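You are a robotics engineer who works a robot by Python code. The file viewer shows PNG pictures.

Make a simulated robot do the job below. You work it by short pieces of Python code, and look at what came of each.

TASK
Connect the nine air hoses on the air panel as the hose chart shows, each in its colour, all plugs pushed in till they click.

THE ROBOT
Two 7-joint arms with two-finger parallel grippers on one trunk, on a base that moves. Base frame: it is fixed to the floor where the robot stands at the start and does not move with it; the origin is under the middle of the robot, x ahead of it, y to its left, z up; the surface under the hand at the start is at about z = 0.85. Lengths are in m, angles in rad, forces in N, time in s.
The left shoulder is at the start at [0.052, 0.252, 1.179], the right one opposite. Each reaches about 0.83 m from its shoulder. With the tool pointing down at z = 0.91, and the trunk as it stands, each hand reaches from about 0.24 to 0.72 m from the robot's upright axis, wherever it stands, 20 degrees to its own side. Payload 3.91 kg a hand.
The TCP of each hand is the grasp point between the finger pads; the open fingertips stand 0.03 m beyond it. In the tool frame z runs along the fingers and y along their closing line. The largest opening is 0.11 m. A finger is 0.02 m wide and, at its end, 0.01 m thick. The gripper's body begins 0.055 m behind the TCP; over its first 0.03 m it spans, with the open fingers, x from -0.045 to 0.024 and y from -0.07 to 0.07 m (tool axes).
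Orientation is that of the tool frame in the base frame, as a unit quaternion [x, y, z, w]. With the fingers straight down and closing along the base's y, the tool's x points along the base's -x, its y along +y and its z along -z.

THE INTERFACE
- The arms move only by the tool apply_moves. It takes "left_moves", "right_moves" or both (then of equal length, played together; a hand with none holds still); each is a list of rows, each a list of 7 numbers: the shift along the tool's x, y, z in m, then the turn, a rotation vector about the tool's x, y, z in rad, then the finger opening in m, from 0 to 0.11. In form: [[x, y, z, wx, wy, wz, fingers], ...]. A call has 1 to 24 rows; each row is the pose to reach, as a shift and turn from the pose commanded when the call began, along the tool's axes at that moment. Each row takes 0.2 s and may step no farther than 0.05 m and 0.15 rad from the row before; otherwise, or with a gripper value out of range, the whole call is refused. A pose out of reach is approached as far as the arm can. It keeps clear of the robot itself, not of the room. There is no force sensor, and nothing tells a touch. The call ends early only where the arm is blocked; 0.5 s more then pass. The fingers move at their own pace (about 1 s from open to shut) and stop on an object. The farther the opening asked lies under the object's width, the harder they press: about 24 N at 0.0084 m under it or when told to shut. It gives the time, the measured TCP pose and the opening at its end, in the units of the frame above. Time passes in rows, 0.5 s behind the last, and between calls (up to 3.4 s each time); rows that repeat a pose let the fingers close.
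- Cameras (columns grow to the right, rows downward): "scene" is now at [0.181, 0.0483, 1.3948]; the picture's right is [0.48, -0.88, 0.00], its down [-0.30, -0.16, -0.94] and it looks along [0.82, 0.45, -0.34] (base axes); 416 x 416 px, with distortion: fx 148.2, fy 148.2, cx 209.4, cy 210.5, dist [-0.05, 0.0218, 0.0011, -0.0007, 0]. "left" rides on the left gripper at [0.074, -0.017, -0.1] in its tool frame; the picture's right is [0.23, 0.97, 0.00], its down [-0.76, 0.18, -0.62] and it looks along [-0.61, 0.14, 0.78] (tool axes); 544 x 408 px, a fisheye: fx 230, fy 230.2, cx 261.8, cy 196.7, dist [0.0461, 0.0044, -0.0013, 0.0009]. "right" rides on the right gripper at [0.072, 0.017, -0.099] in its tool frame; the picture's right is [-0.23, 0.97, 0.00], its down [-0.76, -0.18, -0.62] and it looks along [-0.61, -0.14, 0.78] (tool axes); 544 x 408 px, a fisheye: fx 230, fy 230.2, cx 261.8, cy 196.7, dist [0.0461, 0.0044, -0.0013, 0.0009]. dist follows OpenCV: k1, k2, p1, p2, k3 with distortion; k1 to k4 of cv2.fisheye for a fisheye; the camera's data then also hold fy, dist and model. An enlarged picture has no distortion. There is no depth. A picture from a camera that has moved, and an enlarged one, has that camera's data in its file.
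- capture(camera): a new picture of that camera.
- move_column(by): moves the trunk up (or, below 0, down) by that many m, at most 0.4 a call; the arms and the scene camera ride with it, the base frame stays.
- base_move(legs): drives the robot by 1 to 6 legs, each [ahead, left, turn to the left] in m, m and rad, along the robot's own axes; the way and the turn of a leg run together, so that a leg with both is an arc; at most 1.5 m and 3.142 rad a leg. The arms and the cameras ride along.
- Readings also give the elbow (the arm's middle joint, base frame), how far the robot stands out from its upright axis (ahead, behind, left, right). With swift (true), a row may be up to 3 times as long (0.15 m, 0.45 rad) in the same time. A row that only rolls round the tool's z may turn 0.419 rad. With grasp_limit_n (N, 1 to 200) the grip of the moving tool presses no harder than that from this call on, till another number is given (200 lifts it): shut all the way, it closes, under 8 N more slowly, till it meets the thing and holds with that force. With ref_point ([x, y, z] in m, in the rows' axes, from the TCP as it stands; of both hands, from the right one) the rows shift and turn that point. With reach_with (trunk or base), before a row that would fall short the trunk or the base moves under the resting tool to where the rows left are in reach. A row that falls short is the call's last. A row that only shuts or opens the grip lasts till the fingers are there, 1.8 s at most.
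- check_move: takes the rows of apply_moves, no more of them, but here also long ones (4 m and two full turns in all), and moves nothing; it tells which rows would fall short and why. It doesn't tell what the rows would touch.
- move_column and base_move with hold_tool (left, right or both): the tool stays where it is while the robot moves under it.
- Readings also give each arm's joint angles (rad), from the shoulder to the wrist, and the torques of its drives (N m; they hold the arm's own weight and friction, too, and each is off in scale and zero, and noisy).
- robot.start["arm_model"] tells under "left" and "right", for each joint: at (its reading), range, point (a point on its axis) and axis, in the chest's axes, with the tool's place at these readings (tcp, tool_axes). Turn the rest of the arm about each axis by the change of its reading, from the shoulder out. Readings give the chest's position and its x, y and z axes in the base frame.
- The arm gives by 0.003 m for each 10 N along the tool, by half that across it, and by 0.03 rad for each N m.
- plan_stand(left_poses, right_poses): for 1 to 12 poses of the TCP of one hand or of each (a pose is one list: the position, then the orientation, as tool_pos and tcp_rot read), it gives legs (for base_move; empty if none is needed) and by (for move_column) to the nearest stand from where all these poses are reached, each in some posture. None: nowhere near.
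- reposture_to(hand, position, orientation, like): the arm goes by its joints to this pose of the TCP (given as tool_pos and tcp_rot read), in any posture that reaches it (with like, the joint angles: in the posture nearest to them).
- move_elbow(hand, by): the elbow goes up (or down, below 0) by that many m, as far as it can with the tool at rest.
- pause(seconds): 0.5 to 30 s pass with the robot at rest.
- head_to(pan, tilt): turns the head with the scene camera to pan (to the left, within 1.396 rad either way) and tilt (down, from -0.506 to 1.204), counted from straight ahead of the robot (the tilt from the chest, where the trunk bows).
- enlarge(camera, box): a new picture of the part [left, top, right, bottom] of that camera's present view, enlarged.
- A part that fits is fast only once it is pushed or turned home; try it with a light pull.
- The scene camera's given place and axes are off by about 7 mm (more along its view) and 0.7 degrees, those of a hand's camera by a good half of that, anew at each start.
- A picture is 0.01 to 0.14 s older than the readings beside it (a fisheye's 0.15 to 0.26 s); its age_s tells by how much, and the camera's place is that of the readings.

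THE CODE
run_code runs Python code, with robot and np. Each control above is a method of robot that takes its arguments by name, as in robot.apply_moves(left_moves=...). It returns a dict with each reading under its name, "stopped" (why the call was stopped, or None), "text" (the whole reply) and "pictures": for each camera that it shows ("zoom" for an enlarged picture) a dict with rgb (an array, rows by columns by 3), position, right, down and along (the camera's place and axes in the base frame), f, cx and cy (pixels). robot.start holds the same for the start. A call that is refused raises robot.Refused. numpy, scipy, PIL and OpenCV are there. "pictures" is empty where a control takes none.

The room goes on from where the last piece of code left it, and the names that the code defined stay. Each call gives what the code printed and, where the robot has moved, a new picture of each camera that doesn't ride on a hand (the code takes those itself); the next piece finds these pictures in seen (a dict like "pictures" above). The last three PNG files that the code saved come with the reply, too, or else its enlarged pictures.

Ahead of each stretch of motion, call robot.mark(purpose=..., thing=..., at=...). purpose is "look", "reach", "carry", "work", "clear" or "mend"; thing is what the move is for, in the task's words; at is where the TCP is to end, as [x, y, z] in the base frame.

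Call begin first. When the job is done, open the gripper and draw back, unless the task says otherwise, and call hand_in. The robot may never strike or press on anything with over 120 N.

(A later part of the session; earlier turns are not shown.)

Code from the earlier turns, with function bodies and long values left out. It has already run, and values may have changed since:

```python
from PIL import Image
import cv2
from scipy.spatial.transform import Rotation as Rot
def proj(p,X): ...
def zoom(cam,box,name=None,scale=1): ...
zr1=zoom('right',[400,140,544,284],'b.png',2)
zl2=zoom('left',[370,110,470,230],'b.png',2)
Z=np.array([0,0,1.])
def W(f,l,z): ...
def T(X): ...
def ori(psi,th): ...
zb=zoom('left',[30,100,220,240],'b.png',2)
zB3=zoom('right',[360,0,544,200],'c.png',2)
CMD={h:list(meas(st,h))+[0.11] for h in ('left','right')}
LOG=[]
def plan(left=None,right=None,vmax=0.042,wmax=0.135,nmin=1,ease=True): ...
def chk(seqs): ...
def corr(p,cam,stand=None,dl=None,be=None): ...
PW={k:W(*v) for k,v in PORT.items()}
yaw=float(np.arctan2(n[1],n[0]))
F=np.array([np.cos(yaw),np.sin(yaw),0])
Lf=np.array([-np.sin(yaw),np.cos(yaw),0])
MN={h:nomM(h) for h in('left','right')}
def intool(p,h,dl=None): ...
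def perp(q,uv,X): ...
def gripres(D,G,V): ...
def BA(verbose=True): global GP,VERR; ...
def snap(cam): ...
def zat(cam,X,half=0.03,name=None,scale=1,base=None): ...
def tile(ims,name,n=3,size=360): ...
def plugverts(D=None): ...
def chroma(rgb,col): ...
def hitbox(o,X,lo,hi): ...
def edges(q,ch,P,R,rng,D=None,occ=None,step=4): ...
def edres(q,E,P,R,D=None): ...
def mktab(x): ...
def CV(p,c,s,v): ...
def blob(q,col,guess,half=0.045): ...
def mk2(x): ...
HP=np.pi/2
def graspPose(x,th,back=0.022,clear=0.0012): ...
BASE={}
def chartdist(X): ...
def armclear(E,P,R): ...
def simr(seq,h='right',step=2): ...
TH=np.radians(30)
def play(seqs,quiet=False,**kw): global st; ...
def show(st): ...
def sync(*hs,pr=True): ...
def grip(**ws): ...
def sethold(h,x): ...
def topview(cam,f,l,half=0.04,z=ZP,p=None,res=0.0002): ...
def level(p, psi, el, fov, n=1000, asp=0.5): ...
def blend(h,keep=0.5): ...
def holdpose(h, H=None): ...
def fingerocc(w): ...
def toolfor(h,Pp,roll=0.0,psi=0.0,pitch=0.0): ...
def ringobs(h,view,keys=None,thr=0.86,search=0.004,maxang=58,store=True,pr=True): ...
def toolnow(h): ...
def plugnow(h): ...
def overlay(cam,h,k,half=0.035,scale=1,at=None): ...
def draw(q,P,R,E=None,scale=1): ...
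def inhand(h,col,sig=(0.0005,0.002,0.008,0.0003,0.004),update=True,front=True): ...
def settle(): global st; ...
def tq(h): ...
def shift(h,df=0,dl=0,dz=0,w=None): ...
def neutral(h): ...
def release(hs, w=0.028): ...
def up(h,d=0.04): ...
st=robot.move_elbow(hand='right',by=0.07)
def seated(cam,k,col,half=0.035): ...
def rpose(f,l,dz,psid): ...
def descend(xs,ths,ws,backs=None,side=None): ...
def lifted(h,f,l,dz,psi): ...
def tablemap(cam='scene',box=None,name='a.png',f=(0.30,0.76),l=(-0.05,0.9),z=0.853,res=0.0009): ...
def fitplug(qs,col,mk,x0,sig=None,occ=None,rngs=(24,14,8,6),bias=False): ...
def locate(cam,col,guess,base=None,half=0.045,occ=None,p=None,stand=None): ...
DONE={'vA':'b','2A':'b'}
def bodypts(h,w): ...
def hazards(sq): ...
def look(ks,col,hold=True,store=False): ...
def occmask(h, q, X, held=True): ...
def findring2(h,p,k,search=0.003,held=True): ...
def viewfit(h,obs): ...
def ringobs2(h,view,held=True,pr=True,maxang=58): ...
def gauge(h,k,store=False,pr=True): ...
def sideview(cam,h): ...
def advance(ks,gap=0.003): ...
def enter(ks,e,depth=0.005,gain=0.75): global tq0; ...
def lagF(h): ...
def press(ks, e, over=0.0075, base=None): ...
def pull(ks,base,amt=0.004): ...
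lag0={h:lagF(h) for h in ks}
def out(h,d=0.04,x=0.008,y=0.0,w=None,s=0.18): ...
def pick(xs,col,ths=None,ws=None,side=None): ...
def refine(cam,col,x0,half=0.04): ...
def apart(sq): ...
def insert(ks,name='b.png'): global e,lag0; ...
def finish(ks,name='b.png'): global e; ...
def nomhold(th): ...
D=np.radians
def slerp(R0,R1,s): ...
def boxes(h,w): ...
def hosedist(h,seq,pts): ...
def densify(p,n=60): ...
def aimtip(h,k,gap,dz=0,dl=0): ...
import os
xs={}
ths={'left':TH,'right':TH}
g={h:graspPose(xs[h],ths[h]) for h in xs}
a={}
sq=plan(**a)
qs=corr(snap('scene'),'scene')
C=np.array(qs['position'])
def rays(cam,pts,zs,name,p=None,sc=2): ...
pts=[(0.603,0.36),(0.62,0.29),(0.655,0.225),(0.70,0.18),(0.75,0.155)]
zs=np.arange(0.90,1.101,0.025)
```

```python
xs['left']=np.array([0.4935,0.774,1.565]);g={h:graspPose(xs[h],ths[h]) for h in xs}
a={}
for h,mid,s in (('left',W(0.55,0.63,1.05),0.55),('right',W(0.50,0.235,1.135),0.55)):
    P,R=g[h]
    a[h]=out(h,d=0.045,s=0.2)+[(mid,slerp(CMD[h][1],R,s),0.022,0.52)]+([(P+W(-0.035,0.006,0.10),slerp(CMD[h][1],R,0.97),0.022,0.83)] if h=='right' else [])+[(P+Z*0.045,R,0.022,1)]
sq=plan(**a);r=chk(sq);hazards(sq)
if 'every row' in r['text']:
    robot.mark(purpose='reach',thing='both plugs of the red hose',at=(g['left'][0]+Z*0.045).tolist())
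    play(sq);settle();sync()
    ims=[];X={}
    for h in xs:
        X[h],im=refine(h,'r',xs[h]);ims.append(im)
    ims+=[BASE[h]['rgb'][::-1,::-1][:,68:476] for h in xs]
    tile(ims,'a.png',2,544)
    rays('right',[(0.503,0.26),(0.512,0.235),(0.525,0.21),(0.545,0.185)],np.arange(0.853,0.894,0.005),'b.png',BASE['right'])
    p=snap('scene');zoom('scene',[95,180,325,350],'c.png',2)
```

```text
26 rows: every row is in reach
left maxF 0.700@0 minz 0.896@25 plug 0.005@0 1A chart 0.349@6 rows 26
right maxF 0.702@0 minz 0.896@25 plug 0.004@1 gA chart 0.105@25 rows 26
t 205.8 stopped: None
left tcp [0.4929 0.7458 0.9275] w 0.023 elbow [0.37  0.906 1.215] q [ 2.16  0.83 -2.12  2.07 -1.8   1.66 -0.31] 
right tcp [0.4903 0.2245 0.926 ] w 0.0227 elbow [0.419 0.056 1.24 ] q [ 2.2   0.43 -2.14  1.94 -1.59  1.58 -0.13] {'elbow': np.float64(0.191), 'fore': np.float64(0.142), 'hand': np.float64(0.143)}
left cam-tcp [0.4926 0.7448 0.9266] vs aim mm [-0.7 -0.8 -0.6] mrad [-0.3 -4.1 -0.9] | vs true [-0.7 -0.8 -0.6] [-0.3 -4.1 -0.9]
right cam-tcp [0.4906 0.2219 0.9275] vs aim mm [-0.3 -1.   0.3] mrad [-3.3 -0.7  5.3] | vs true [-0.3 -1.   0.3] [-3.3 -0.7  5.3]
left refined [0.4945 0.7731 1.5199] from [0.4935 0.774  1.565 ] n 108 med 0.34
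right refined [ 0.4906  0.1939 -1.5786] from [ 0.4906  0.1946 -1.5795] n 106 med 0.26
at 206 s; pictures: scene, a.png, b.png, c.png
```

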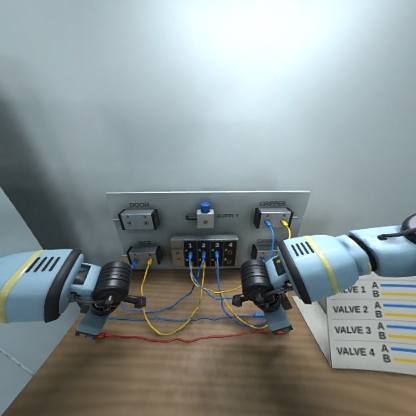

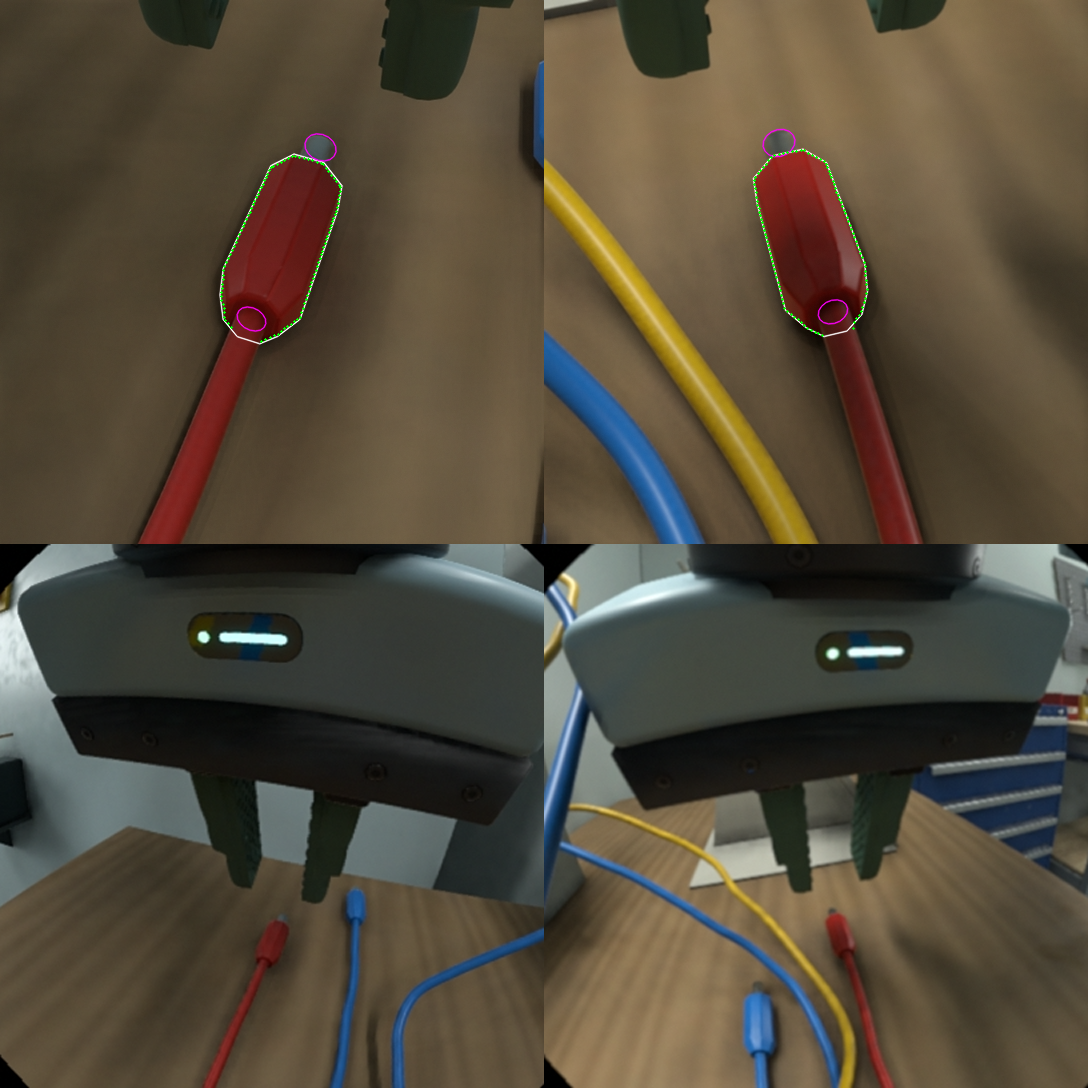

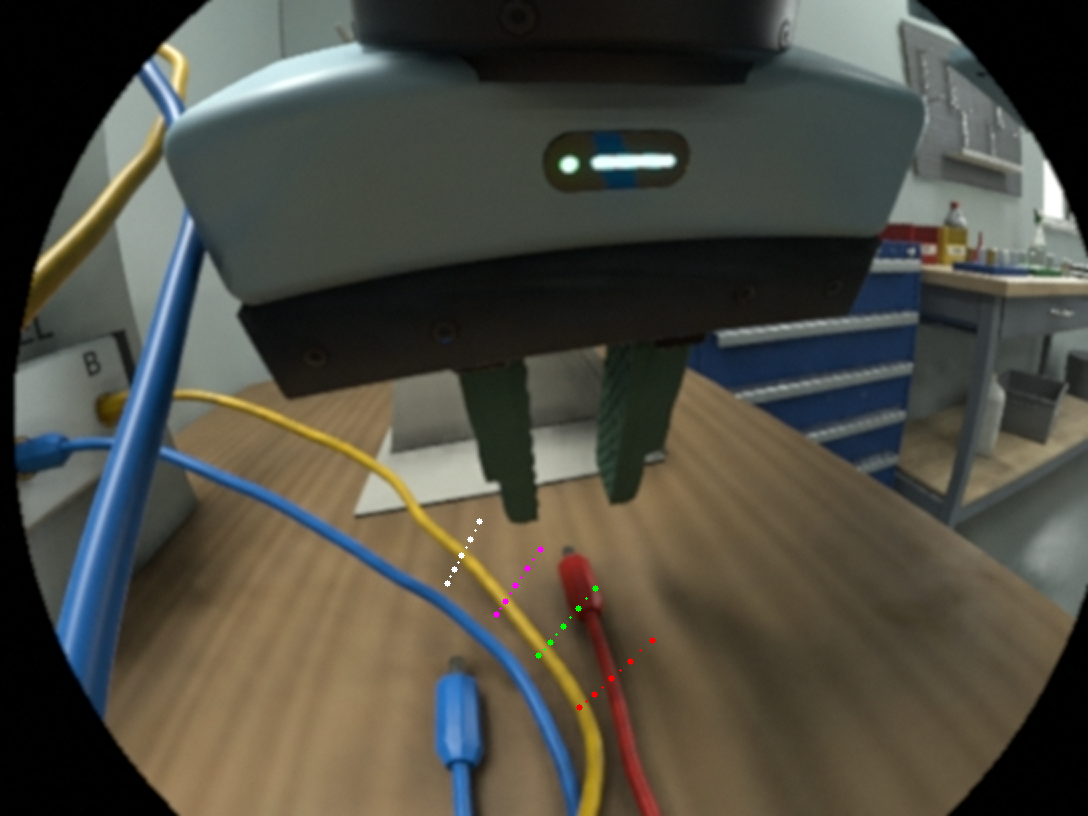

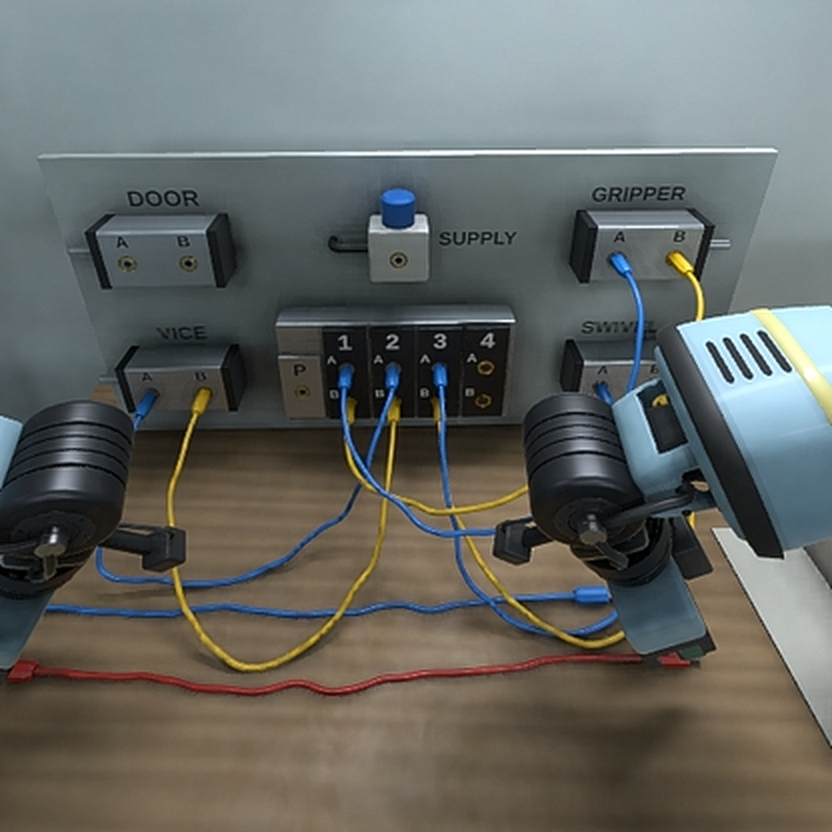

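```python
robot.mark(purpose='reach',thing='both plugs of the red hose',at=graspPose(X['left'],TH)[0].tolist())
ims=pick(X,'r',ths,{h:0.022 for h in X},side={'right':-0.0015});ims+=[BASE[h]['rgb'][::-1,::-1][:,68:476] for h in X];tile(ims,'a.png',2,544)
```

```text
left cam-tcp [0.4929 0.7442 0.8832] vs aim mm [-0.2 -0.1  0.9] mrad [-0.4  0.9 -1. ] | vs true [-0.4 -0.5  0.6] [-0.5 -1.1 -1.4]
right cam-tcp [0.4883 0.2228 0.8813] vs aim mm [-1.  0. -1.] mrad [ 1.3  2.5 -2.2] | vs true [-1.1 -0.5 -0.8] [-0.4  2.1  0.4]
left width 0.012 miss mm [-0.2 -0.1  0.9]
left hold [-0.0117  0.0376  0.5232]
left hold [-0.0117  0.0375  0.5231  0.0002  0.    ] n 18 med 0.14 tip shift (plug axes, mm) [-0.01  0.18  0.05]
right width 0.0118 miss mm [-1.  0. -1.]
right hold [-0.0126  0.0359  0.5223]
right hold [-0.012   0.0363  0.5223  0.0001 -0.    ] n 17 med 0.07 tip shift (plug axes, mm) [-0.31  0.09 -0.66]
at 209 s; pictures: scene, a.png
```

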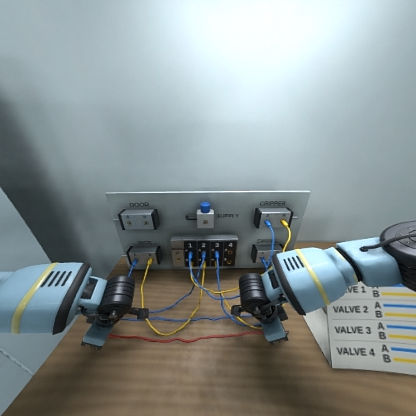

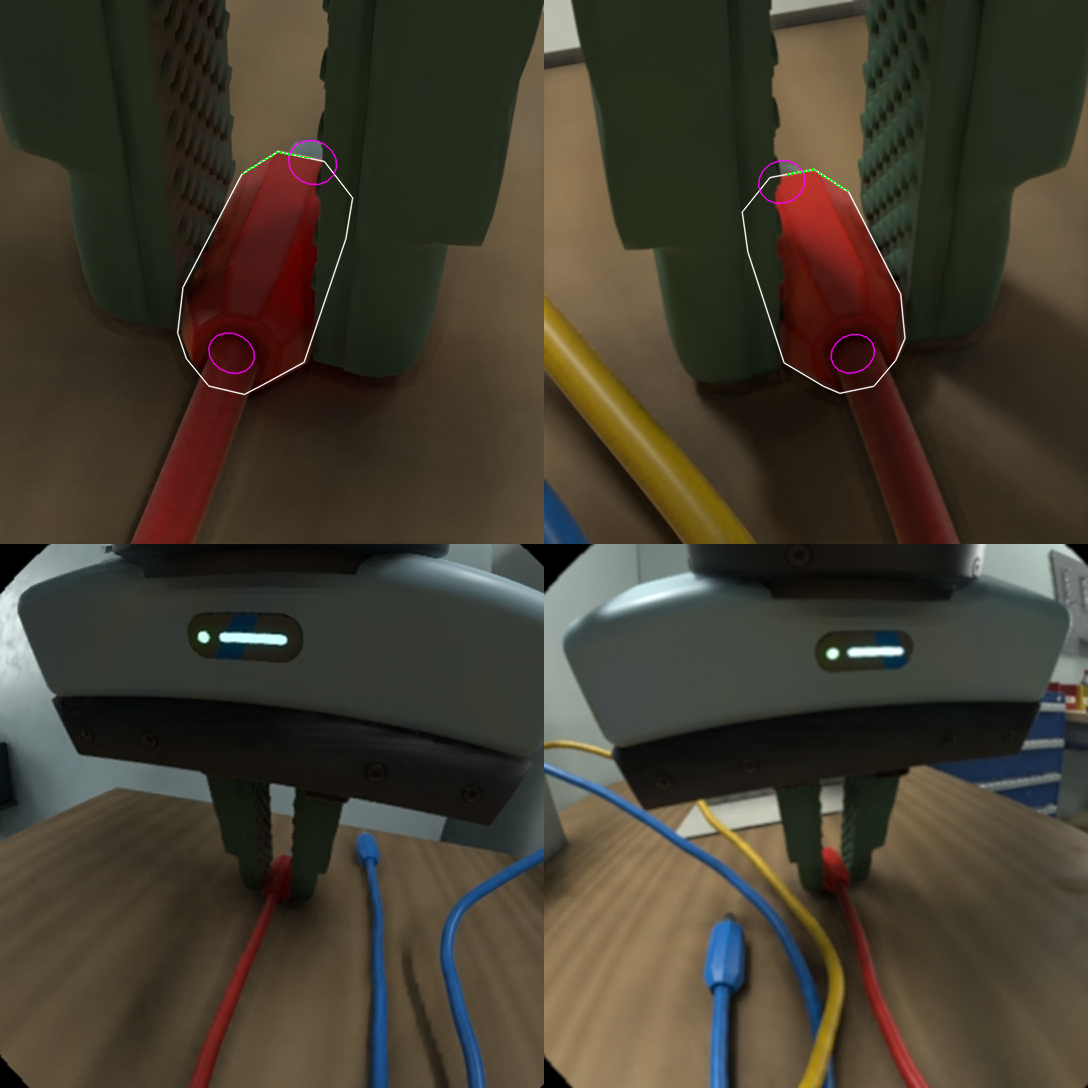

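```python
for h in X: blend(h,0.3)
tL=toolfor('left',PW['P']-F*0.028,D(-15));tR=toolfor('right',PW['sup']-F*0.028,D(6))
a={'left':[(CMD['left'][0]+W(-0.008,-0.006,0.028),CMD['left'][1],0,0.1),(W(0.485,0.665,1.0),slerp(CMD['left'][1],tL[1],0.5),0,0.45),(W(0.575,0.59,1.04),slerp(CMD['left'][1],tL[1],0.95),0,0.75),(tL[0]+W(-0.012,0.008,0.028),tL[1],0,0.92),(tL[0],tL[1],0,1)],
   'right':[(CMD['right'][0]+W(-0.02,0.006,0.026),CMD['right'][1],0,0.1),(W(0.455,0.28,1.05),slerp(CMD['right'][1],tR[1],0.5),0,0.45),(W(0.55,0.385,1.145),slerp(CMD['right'][1],tR[1],0.95),0,0.76),(tR[0],tR[1],0,1)]}
sq=plan(**a);chk(sq);hazards(sq);apart(sq);simr(sq['right'],'right',4);simr(sq['left'],'left',4)
H1A=densify([W(0.68,0.498,0.983),W(0.63,0.49,0.97),W(0.585,0.45,0.945),W(0.55,0.385,0.94),W(0.55,0.30,0.975),W(0.58,0.245,1.04),W(0.63,0.222,1.105),W(0.68,0.218,1.122)])
print([d[0] for d in hosedist('right',sq['right'],H1A)],[d[0] for d in hosedist('left',sq['left'],H1A)])
```

```text
22 rows: every row is in reach
left maxF 0.677@21 minz 0.860@0 plug 0.031@20 1A chart 0.409@21 rows 22
right maxF 0.677@21 minz 0.857@0 plug 0.130@21 3A chart 0.107@0 rows 22
hands apart 0.082 wrists 0.249
hose chord max 0.517
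[0.483 0.225 0.888] [ 2.13  0.4  -2.19  1.93 -1.65  1.53 -0.08] 0.0 [0.427 0.065 1.218] {'elbow': np.float64(0.172), 'fore': np.float64(0.131), 'hand': np.float64(0.144)}
[0.462 0.236 0.936] [ 2.24  0.42 -2.14  2.1  -1.65  1.56 -0.13] 0.0 [0.419 0.06  1.253] {'elbow': np.float64(0.2), 'fore': np.float64(0.166), 'hand': np.float64(0.156)}
[0.454 0.268 1.026] [ 2.43  0.45 -2.    2.29 -1.64  1.57 -0.46] 0.0 [0.395 0.052 1.312] {'elbow': np.float64(0.26), 'fore': np.float64(0.233), 'hand': np.float64(0.2)}
[0.493 0.333 1.113] [ 2.53  0.44 -1.81  2.17 -1.61  1.48 -1.03] 0.0 [0.38  0.058 1.345] {'elbow': np.float64(0.295), 'fore': np.float64(0.277), 'hand': np.float64(0.256)}
[0.573 0.4   1.146] [ 2.47  0.34 -1.76  1.83 -1.63  1.32 -1.56] 0.0 [0.399 0.091 1.334] {'elbow': np.float64(0.274), 'fore': np.float64(0.264), 'hand': np.float64(0.298)}
[0.64  0.431 1.148] [ 2.4   0.21 -1.76  1.51 -1.62  1.27 -1.79] 0.0 [0.417 0.134 1.317] {'elbow': np.float64(0.25), 'fore': np.float64(0.247), 'hand': np.float64(0.33)}
[0.653 0.435 1.148] [ 2.38  0.18 -1.75  1.44 -1.61  1.26 -1.83] 0.0 [0.42  0.142 1.312] {'elbow': np.float64(0.246), 'fore': np.float64(0.243), 'hand': np.float64(0.336)}
[0.49  0.744 0.891] [ 2.09  0.81 -2.15  2.05 -1.89  1.6  -0.31] 0.0 [0.378 0.901 1.197] 
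[0.484 0.727 0.933] [ 2.18  0.84 -2.12  2.19 -1.9   1.63 -0.4 ] 0.0 [0.369 0.908 1.22 ] 
[0.484 0.68  0.987] [ 2.3   0.85 -2.05  2.36 -1.95  1.55 -0.67] 0.0 [0.359 0.911 1.249] 
[0.523 0.622 1.029] [ 2.35  0.85 -1.97  2.32 -1.98  1.31 -1.14] 0.0 [0.355 0.911 1.263] 
[0.604 0.578 1.032] [ 2.28  0.76 -1.94  2.03 -1.92  1.01 -1.61] 0.0 [0.378 0.888 1.254] 
[0.65  0.559 0.987] [ 2.17  0.66 -1.95  1.82 -1.95  0.89 -1.7 ] 0.0 [0.405 0.858 1.229] 
[0.653 0.557 0.977] [ 2.15  0.64 -1.96  1.81 -1.97  0.88 -1.69] 0.0 [0.408 0.854 1.223] 
[9, 15, 21, 30, 39, 50, 64, 80, 79, 80, 86, 96, 104, 118, 134, 144, 154, 161, 155, 150, 146, 142] [137, 138, 138, 145, 156, 165, 174, 184, 187, 190, 191, 172, 148, 126, 107, 91, 74, 59, 48, 42, 38, 36]
at 209 s; pictures: scene
```

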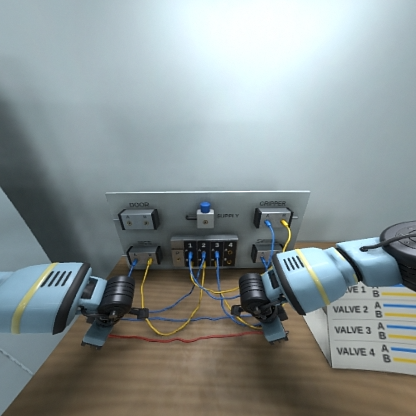

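```python
robot.mark(purpose='carry',thing='red hose to P and SUPPLY',at=tR[0].tolist())
play(sq);settle();sync();ks={'left':'P','right':'sup'};look(ks,'r')
tile([overlay(h,h,k,0.025) for h,k in ks.items()],'b.png',2,544)
p=snap('scene');zoom('scene',[95,180,325,350],'c.png',2)
```

```text
t 213.4 stopped: None
left tcp [0.6537 0.5567 0.9741] w 0.0121 elbow [0.408 0.854 1.224] q [ 2.14  0.64 -1.96  1.81 -1.98  0.88 -1.68] 
right tcp [0.6533 0.4378 1.1489] w 0.0118 elbow [0.419 0.143 1.309] q [ 2.37  0.18 -1.74  1.44 -1.62  1.27 -1.84] {'elbow': np.float64(0.244), 'fore': np.float64(0.242), 'hand': np.float64(0.338)}
left cam-tcp [0.6526 0.5556 0.9753] vs aim mm [-0.5 -1.1 -1.5] mrad [ 4.1 -1.3  4.8] | vs true [-0.7 -1.3 -1.3] [ 4.  -1.6  4.4]
right cam-tcp [0.6535 0.4357 1.1482] vs aim mm [ 0.4  0.4 -0.1] mrad [ 1.6  1.7 -1.7] | vs true [ 0.2  0.3 -0.5] [ 1.5  2.3 -1.6]
left hold [-0.0118  0.0374  0.523   0.0002  0.    ] n 18 med 0.21 tip shift (plug axes, mm) [0.01 0.03 0.08]
left lv70 P 0.96/0.22(-0.4,-0.8) 4A 0.95/1.00(0.1,-0.1) 4B 0.95/1.00(-0.1,0.1)
left P tip-port mm [-16.83   0.13  -1.11] face gap 28.33 dir [1.    0.005 0.002] n 3 viewcorr [ 0.6  0.6 -0.  -0.3  0.1  0.6]
right hold [-0.0119  0.0363  0.5222 -0.0002  0.    ] n 18 med 0.15 tip shift (plug axes, mm) [-0.07 -0.27 -0.06]
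right rv71 P 0.90/1.00(0.0,0.2) 4A 0.96/1.00(-0.0,-0.1) 4B 0.95/1.00(-0.1,-0.2) dB 0.96/1.00(-0.1,0.1) sup 0.97/0.26(-0.1,-0.1)
right sup tip-port mm [-16.26   0.76   0.32] face gap 27.76 dir [ 1.    -0.    -0.001] n 5 viewcorr [ 0.6  0.3 -0.3 -0.4  1.1 -1.7]
at 214 s; pictures: scene, a.png, b.png, c.png
```

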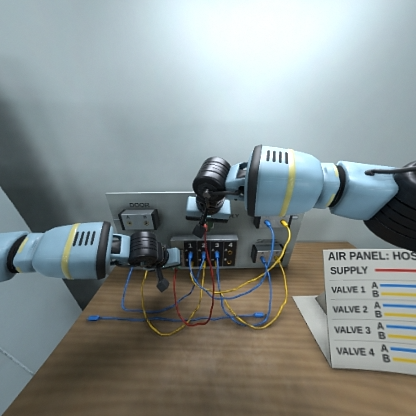

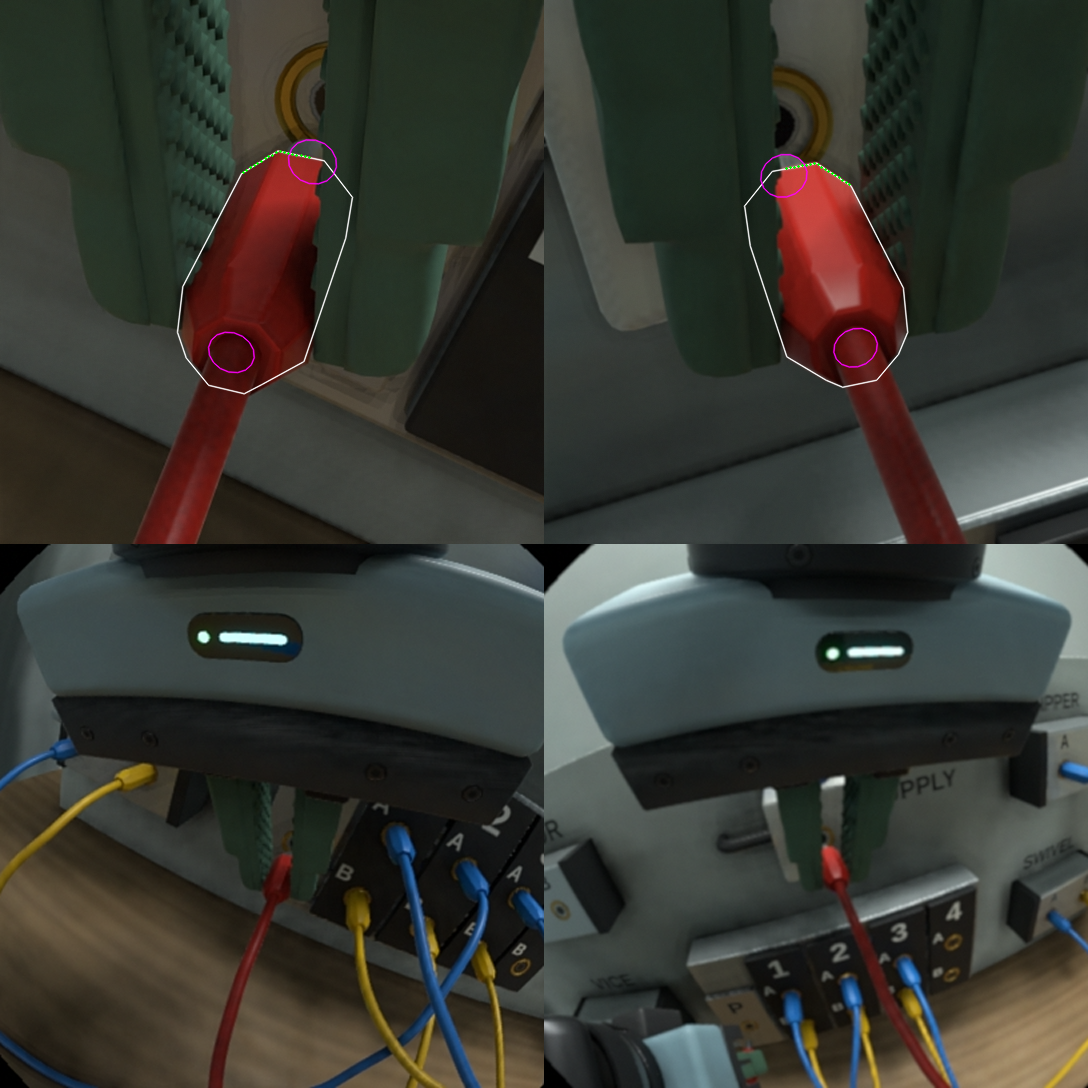

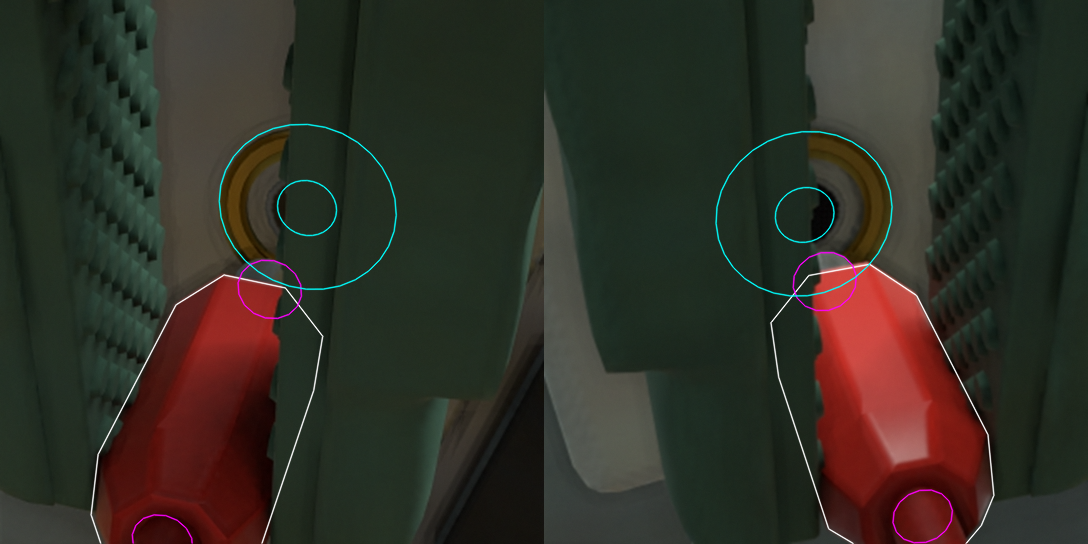

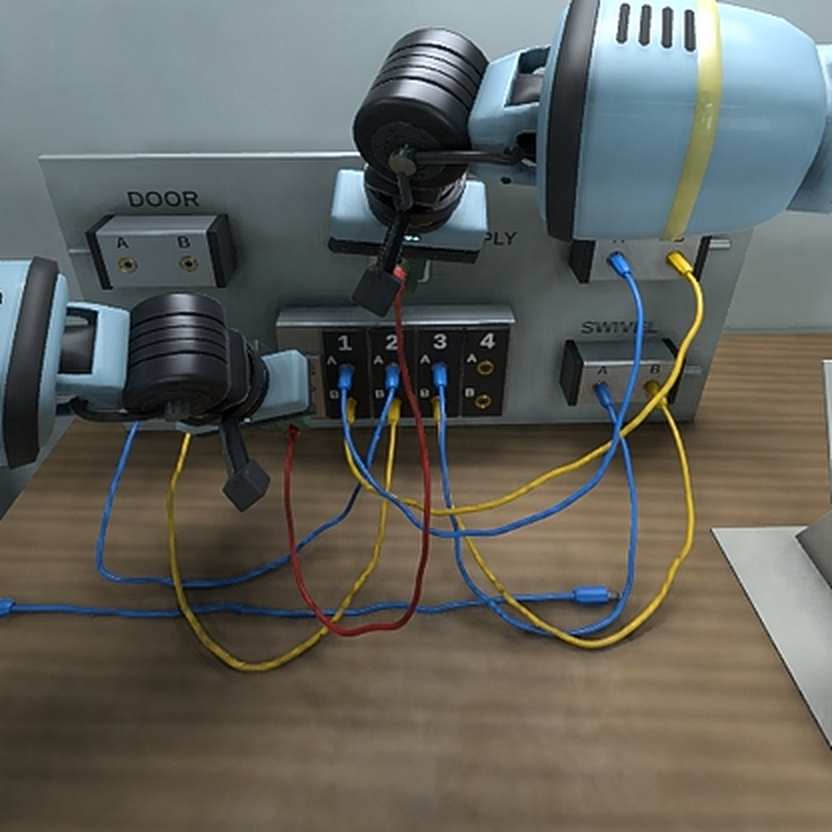

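```python
def pull(ks,base,amt=0.0055):
    a={h:[shift(h,-(lagF(h)-base[h])-amt)] for h in ks}
    play(plan(**a,vmax=0.006),quiet=True);settle();sync(*ks,pr=False)
    out={h:gauge(h,k,pr=False) for h,k in ks.items()};print('force',{h:tq(h) for h in ks},'lag mm',{h:round((lagF(h)-base[h])*1000,1) for h in ks});return out
r=chk(plan(left=[shift('left',0.04)],right=[shift('right',0.04)],vmax=0.01))
if 'every row' in r['text']:
    ok=insert(ks);print(ok)
```

```text
5 rows: every row is in reach
left lv72 P 0.97/0.17(0.2,-0.9) 4A 0.95/0.98(0.0,-0.0) 4B 0.95/1.00(-0.1,-0.0)
left P tip-port mm [-2.99 -0.77  1.06] face gap 14.49 dir [1.    0.006 0.003] n 3 viewcorr [-0.9  0.5 -0.4 -0.1 -0.4  0.5]
right rv73 4A 0.96/1.00(0.0,0.1) 4B 0.95/1.00(-0.1,-0.0) dB 0.96/1.00(0.1,-0.1) sup 0.98/0.18(0.1,0.1)
right sup tip-port mm [-3.54  0.44  0.44] face gap 15.04 dir [ 1.    -0.001 -0.001] n 4 viewcorr [ 0.5  0.  -0.7  0.3  0.1  1.2]
left P tip-port mm [ 3.67  0.39 -0.45] face gap 7.83 dir [ 1.     0.003 -0.005] n 2 viewcorr [-0.4 -0.  -0.4 -0.  -0.2 -0. ]
right sup tip-port mm [ 3.56  0.08 -0.47] face gap 7.94 dir [ 1.    -0.001 -0.006] n 3 viewcorr [-0.   2.3 -1.1 -0.3  0.   0.2]
force {'left': array([ 5. , -0.2,  1.3]), 'right': array([3. , 0.6, 2.2])}
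left P tip-port mm [11.88  0.38 -0.55] face gap -0.39 dir [ 1.     0.001 -0.017] n 2 viewcorr [ 0.2 -1.4 -0.5  0.3 -0.1  0.4]
right sup tip-port mm [13.1   0.06 -0.55] face gap -1.6 dir [ 1.    -0.    -0.015] n 3 viewcorr [-0.2  0.3 -0.7 -0.1  0.  -0.1]
force {'left': array([19. , -3.5, -0.4]), 'right': array([13.2,  2.8,  5.5])} lag mm {'left': np.float64(7.6), 'right': np.float64(6.8)}
left P tip-port mm [12.4   0.33 -0.7 ] face gap -0.9 dir [1.    0.001 0.007] n 2 viewcorr [-0.3  0.4 -0.  -0.2 -0.1 -0.2]
right sup tip-port mm [13.12 -0.13 -0.57] face gap -1.62 dir [ 1.    -0.001  0.01 ] n 3 viewcorr [ 0.1  1.1 -1.4 -0.5  0.7 -1. ]
force {'left': array([-5. ,  0.9,  0.1]), 'right': array([-9. , -2.6,  1. ])} lag mm {'left': np.float64(-4.2), 'right': np.float64(-5.1)}
came out by mm {'left': np.float64(-0.51), 'right': np.float64(-0.02)}
True
at 220 s; pictures: scene, b.png
```

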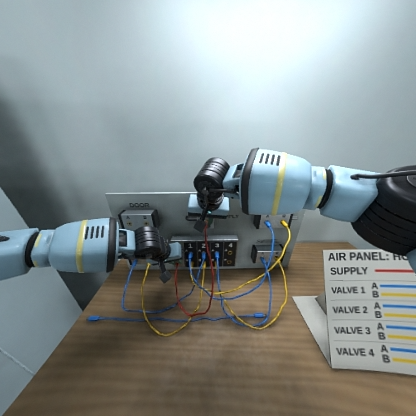

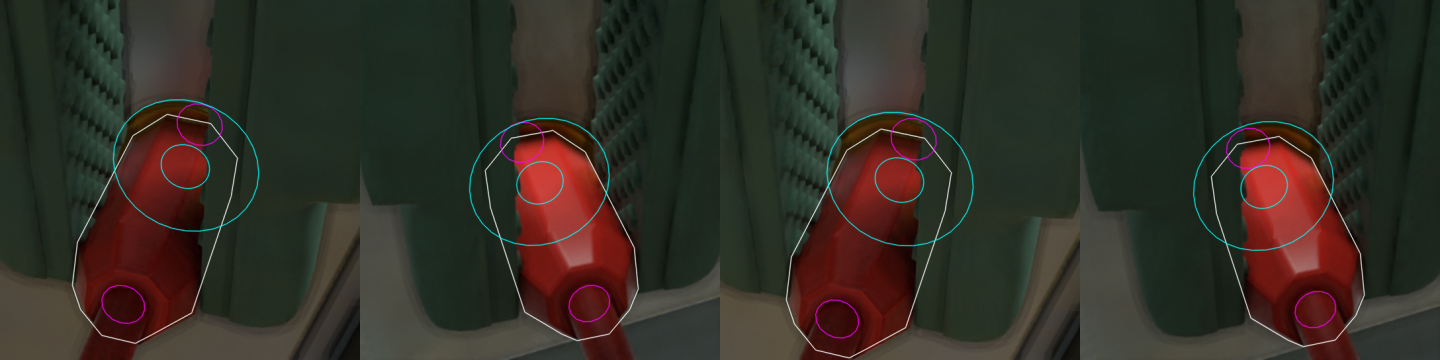

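```python
DONE['P']='r';DONE['sup']='r'
robot.mark(purpose='clear',thing='red hose plugs in P and SUPPLY',at=up('right').tolist())
release(['left','right'],0.024)
# panel top height from the scene picture
b=snap('scene');p=zoom('scene',[180,178,240,208]);q=corr(p,'scene')
im=np.ascontiguousarray(p['rgb'])
for z in (1.20,1.21,1.22,1.23,1.24):
    uv=proj(q,np.array([W(0.746,0.40,z),W(0.746,0.43,z)]));cv2.line(im,tuple(uv[0].astype(int)),tuple(uv[1].astype(int)),(255,0,0),1);cv2.putText(im,'%.2f'%z,tuple(uv[0].astype(int)),0,0.4,(255,0,0),1)
Image.fromarray(im).resize((im.shape[1]*2,im.shape[0]*2)).save('a.png')
Rk=Rot.from_rotvec(-Lf*D(48)).as_matrix()@ori(yaw-HP,0);print(T(Rk[:,2]),T(Rk[:,0]))
Pk=W(0.825,0.235,1.29);print('cam',T(Pk+Rk@MN['right'][0]))
a={'right':out('right',d=0.05,s=0.2)+[(W(0.66,0.35,1.275),slerp(CMD['right'][1],Rk,0.55),0.024,0.55),(W(0.73,0.275,1.295),slerp(CMD['right'][1],Rk,0.92),0.024,0.78),(Pk,Rk,0.024,1)],
   'left':out('left',d=0.05,s=0.3)+[(W(0.58,0.64,1.06),slerp(CMD['left'][1],ori(yaw+HP,TH),0.35),0.024,1)]}
sq=plan(**a);chk(sq);simr(sq['right'],'right',3)
def paneldist(seq,h):
    o=[]
    for P,R_,w in seq:
        X_=P+bodypts(h,max(w,0.012))@R_.T;t=np.c_[X_@F,X_@Lf,X_[:,2]]
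        d=np.linalg.norm(np.maximum(np.maximum(np.array([0.705,0.057,0.85])-t,t-np.array([0.755,0.79,1.225])),0),axis=1);o.append(round(d.min()*1000))
    return o
print(paneldist(sq['right'],'right'));hazards(sq)
```

```text
[ 0.7431  0.     -0.6691] [-0.  1. -0.]
cam [0.7626 0.3088 1.3693]
23 rows: every row is in reach
[0.679 0.434 1.152] [ 2.34  0.15 -1.74  1.32 -1.62  1.26 -1.93] 0.0 [0.424 0.153 1.305] {'elbow': np.float64(0.24), 'fore': np.float64(0.238), 'hand': np.float64(0.341)}
[0.663 0.432 1.17 ] [ 2.37  0.17 -1.72  1.37 -1.6   1.29 -1.9 ] 0.0 [0.418 0.146 1.317] {'elbow': np.float64(0.251), 'fore': np.float64(0.25), 'hand': np.float64(0.341)}
[0.65  0.423 1.204] [ 2.43  0.22 -1.69  1.43 -1.59  1.32 -1.74] 0.0 [0.408 0.131 1.333] {'elbow': np.float64(0.269), 'fore': np.float64(0.267), 'hand': np.float64(0.34)}
[0.653 0.387 1.248] [ 2.49  0.32 -1.67  1.49 -1.61  1.32 -1.41] 0.0 [0.393 0.098 1.348] {'elbow': np.float64(0.289), 'fore': np.float64(0.284), 'hand': np.float64(0.328)}
[0.664 0.341 1.279] [ 2.52  0.42 -1.66  1.52 -1.66  1.31 -1.08] 0.0 [0.378 0.066 1.353] {'elbow': np.float64(0.302), 'fore': np.float64(0.294), 'hand': np.float64(0.311)}
[0.714 0.286 1.294] [ 2.5   0.45 -1.68  1.38 -1.73  1.27 -0.85] 0.0 [0.379 0.056 1.344] {'elbow': np.float64(0.294), 'fore': np.float64(0.283), 'hand': np.float64(0.299)}
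[0.766 0.255 1.295] [ 2.44  0.4  -1.68  1.15 -1.74  1.21 -0.86] 0.0 [0.393 0.072 1.332] {'elbow': np.float64(0.276), 'fore': np.float64(0.264), 'hand': np.float64(0.306)}
[0.812 0.238 1.292] [ 2.39  0.29 -1.67  0.85 -1.72  1.16 -1.  ] 0.0 [0.41  0.107 1.32 ] {'elbow': np.float64(0.256), 'fore': np.float64(0.247), 'hand': np.float64(0.323)}
[0.825 0.235 1.29 ] [ 2.37  0.24 -1.66  0.74 -1.71  1.14 -1.05] 0.0 [0.415 0.122 1.316] {'elbow': np.float64(0.25), 'fore': np.float64(0.243), 'hand': np.float64(0.328)}
[3, 7, 12, 18, 27, 31, 28, 25, 22, 23, 32, 37, 37, 32, 27, 30, 31, 31, 35, 45, 57, 61, 59]
left maxF 0.702@0 minz 0.943@0 plug 0.005@1 P chart 0.414@3 rows 23
right maxF 0.863@22 minz 1.119@0 plug 0.005@0 sup chart 0.236@16 rows 23
at 221 s; pictures: scene, a.png
```

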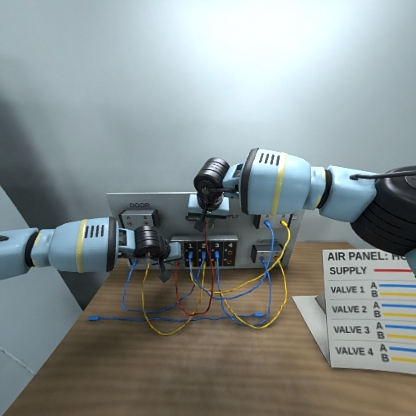

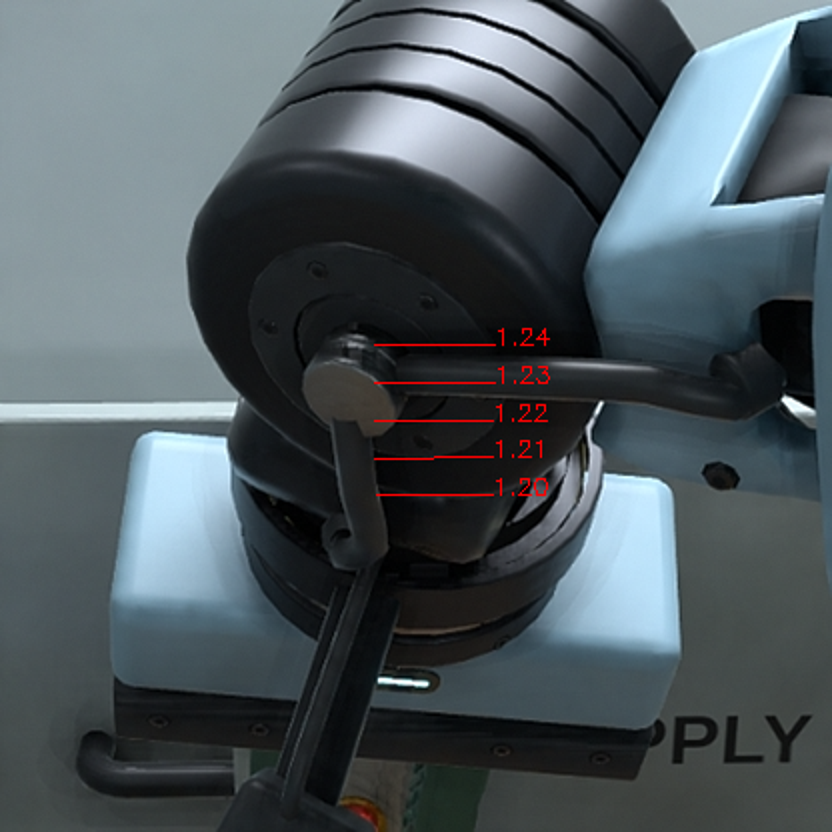

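```python
robot.mark(purpose='look',thing='missing yellow hose, behind the air panel',at=Pk.tolist())
play(sq);settle();sync()
Image.fromarray(BASE['right']['rgb'][::-1,::-1]).resize((1088,816),Image.LANCZOS).save('a.png')
tablemap('right',name='b.png',f=(0.70,1.0),l=(-0.4,0.9),res=0.0012)
```

```text
t 225.9 stopped: None
left tcp [0.5794 0.6398 1.0589] w 0.0238 elbow [0.364 0.895 1.284] q [ 2.41  0.78 -1.97  2.09 -1.84  1.34 -1.19] 
right tcp [0.8245 0.2355 1.2908] w 0.024 elbow [0.415 0.124 1.314] q [ 2.38  0.24 -1.67  0.74 -1.7   1.14 -1.05] {'elbow': np.float64(0.249), 'fore': np.float64(0.242), 'hand': np.float64(0.328)}
left cam-tcp [0.5794 0.6386 1.0598] vs aim mm [-0.6 -1.4 -0.2] mrad [ 3.4 -0.4  0.1] | vs true [-0.6 -1.4 -0.2] [ 3.4 -0.4  0.1]
right cam-tcp [0.8249 0.2349 1.2914] vs aim mm [-0.1 -0.1  1.4] mrad [-4.1 -4.1  3. ] | vs true [-0.1 -0.1  1.4] [-4.1 -4.1  3. ]
at 226 s; pictures: scene, a.png, b.png
```

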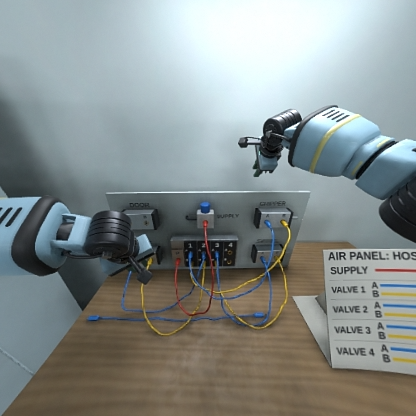

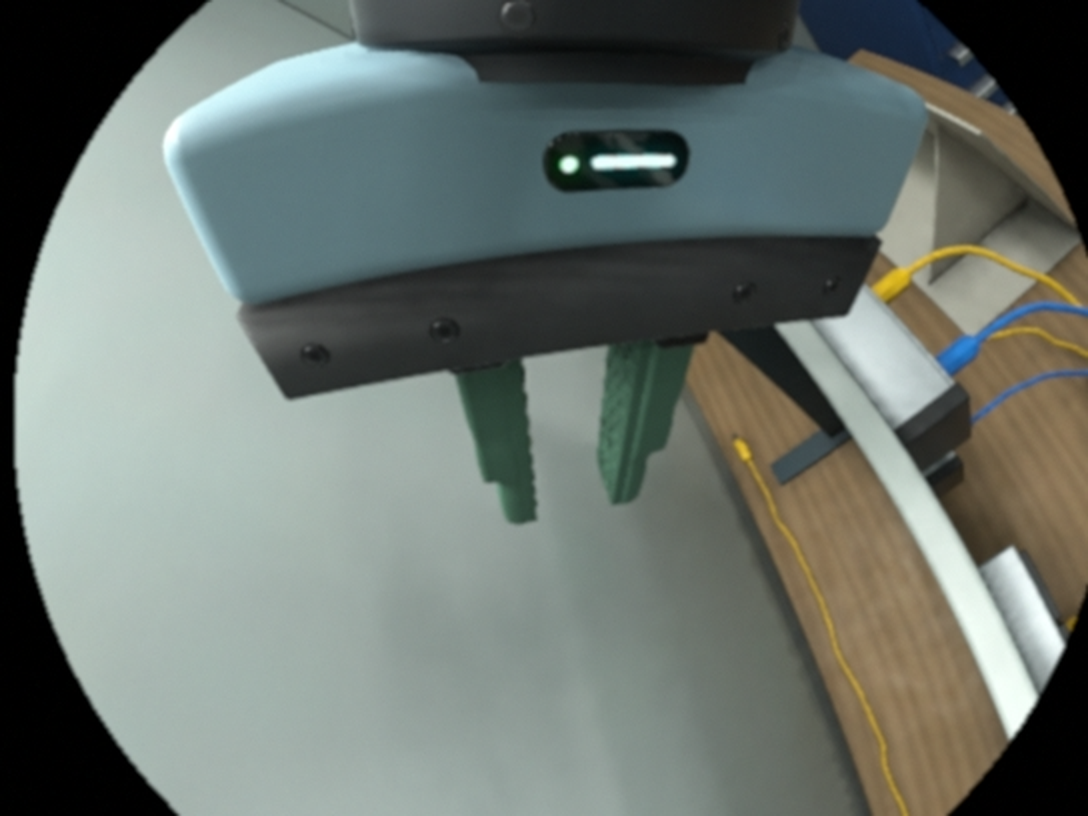

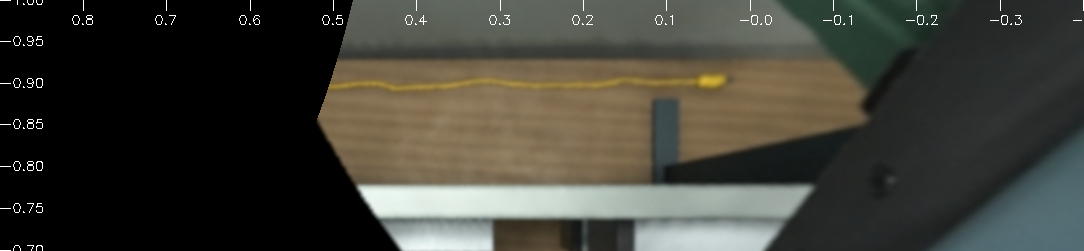

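```python
x4,im=refine('right','y',[0.902,0.03,-HP],half=0.06);Image.fromarray(im.astype(np.uint8)).save('a.png')
pBack=BASE['right']
p=zoom('right',[0,40,260,260],'b.png',2)
print(st['text'])
for t in LOG:
    if 'scanner' in t or 'bump' in t: print('-----');print(t)
def quat(R): return Rot.from_matrix(R).as_quat().tolist()
for psi,th in ((-90,0),(90,30),(45,45),(20,55),(0,60)):
    R=ori(yaw+D(psi),D(th));P=W(0.90,0.045,0.855)-R[:,2]*0.025
    r=robot.plan_stand(right_poses=[P.tolist()+quat(R)]);print(psi,th,r['text'])
```

```text
right refined [ 0.9029  0.0333 -1.5584] from [ 0.902   0.03   -1.5708] n 67 med 0.41
time: 226.4
left_tool_pos: [0.5008, 0.703, 1.0588]
left_tcp_rot: [-0.34, 0.907, -0.002, 0.249]
left_width: 0.0238
left_joint angles: [2.412, 0.782, -1.974, 2.087, -1.84, 1.335, -1.19]
left_joint torques: [13.65, -2.89, 6.61, -1.97, -0.37, 0.01, 0.03]
left_elbow: [0.2565, 0.9314, 1.2839]
right_tool_pos: [0.7913, 0.3305, 1.2907]
right_tcp_rot: [0.606, 0.683, 0.304, 0.272]
right_width: 0.024
right_joint angles: [2.384, 0.244, -1.667, 0.742, -1.698, 1.141, -1.045]
right_joint torques: [20.63, -0.65, 6.32, -1.97, -0.47, -0.66, -0.04]
right_elbow: [0.3978, 0.1714, 1.3145]
trunk travel left (down, up): [-0.441, 0.073]
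robot x, y, heading: [0.0168, 0.438, 0.099]
stands out: [0.797, 0.28, 0.54, 0.372]
chest position: [0.0501, 0.4407, 1.1888]
chest axes: [[0.9226, 0.0911, -0.3749], [-0.0983, 0.9952, 0.0], [0.3731, 0.0368, 0.927]]
head pan, tilt: [0.0, 0.45]
-90 0 legs: [[0.075, -0.225, 0.0], [0.0, 0.0, 1.047]]
by: 0.0
90 30 legs: [[0.075, -0.375, 0.0], [0.0, 0.0, 1.047]]
by: 0.0
45 45 legs: [[0.15, -0.15, 0.0]]
by: -0.1
20 55 legs: [[0.15, 0.0, 0.0]]
by: -0.1
0 60 legs: [[0.15, -0.075, 0.0]]
by: 0.0
at 226 s; pictures: scene, a.png, b.png
```

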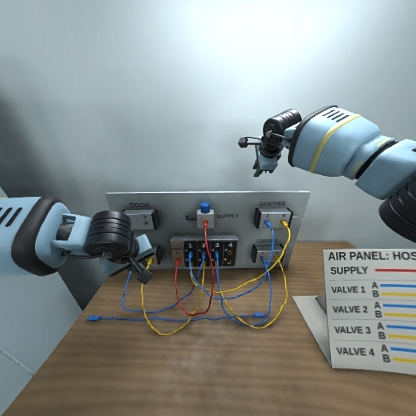

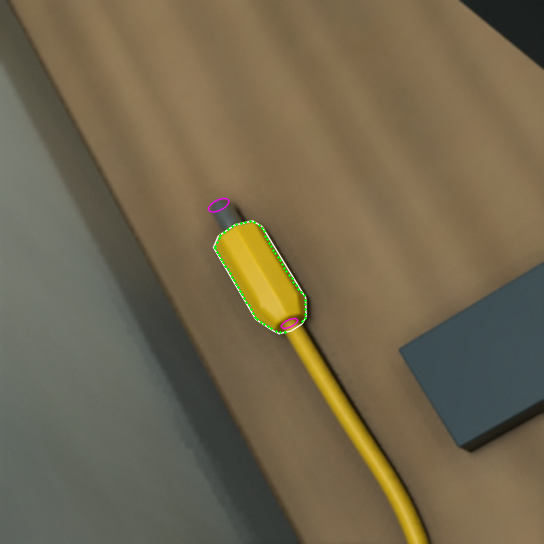

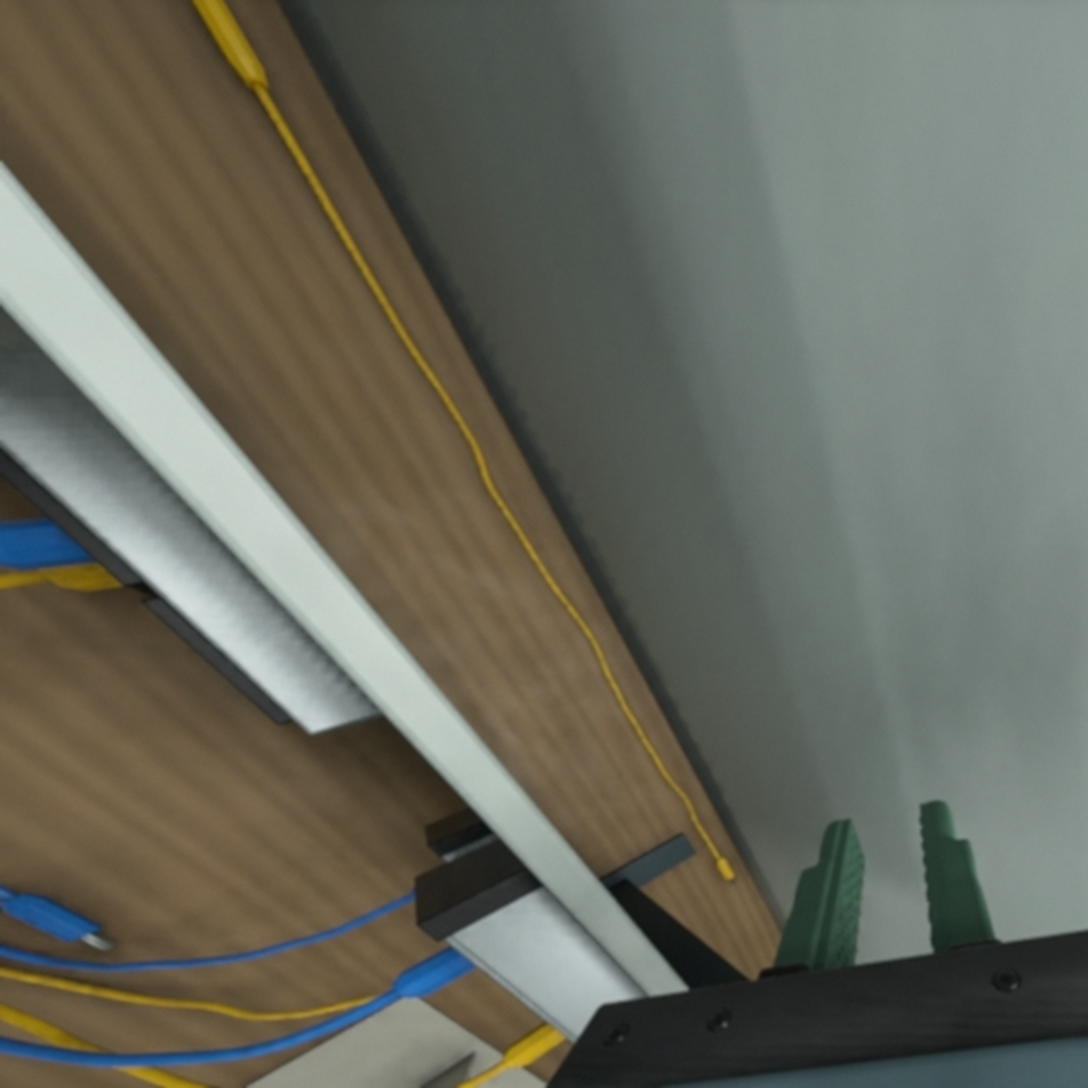

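```python
ps=robot.start['pictures']
a_=cv2.resize(ps['left']['rgb'][:140],None,fx=2.6,fy=2.6,interpolation=cv2.INTER_CUBIC);b_=cv2.resize(ps['right']['rgb'][:140],None,fx=2.6,fy=2.6,interpolation=cv2.INTER_CUBIC)
g_=lambda im:(255*(im/255.)**0.6).astype(np.uint8)
Image.fromarray(g_(np.vstack([a_,b_]))).save('a.png')
tile([g_(zr1['rgb']),g_(zB3['rgb']),g_(zb['rgb']),g_(zl2['rgb'])],'b.png',2,640)
print(os.listdir('pics')[:10],len(os.listdir('pics')))
for t in LOG:
    if 'stop' in t.lower(): print('-----');print(t[:500])
```

```text
['1115_zoom.png', '669_zoom.json', '011_zoom.png', '222_right.json', '220_scene.json', '106_zoom.png', '1073_zoom.json', '1147_zoom.png', '001_scene.png', '366_zoom.png'] 2004
at 226 s; pictures: a.png, b.png
```

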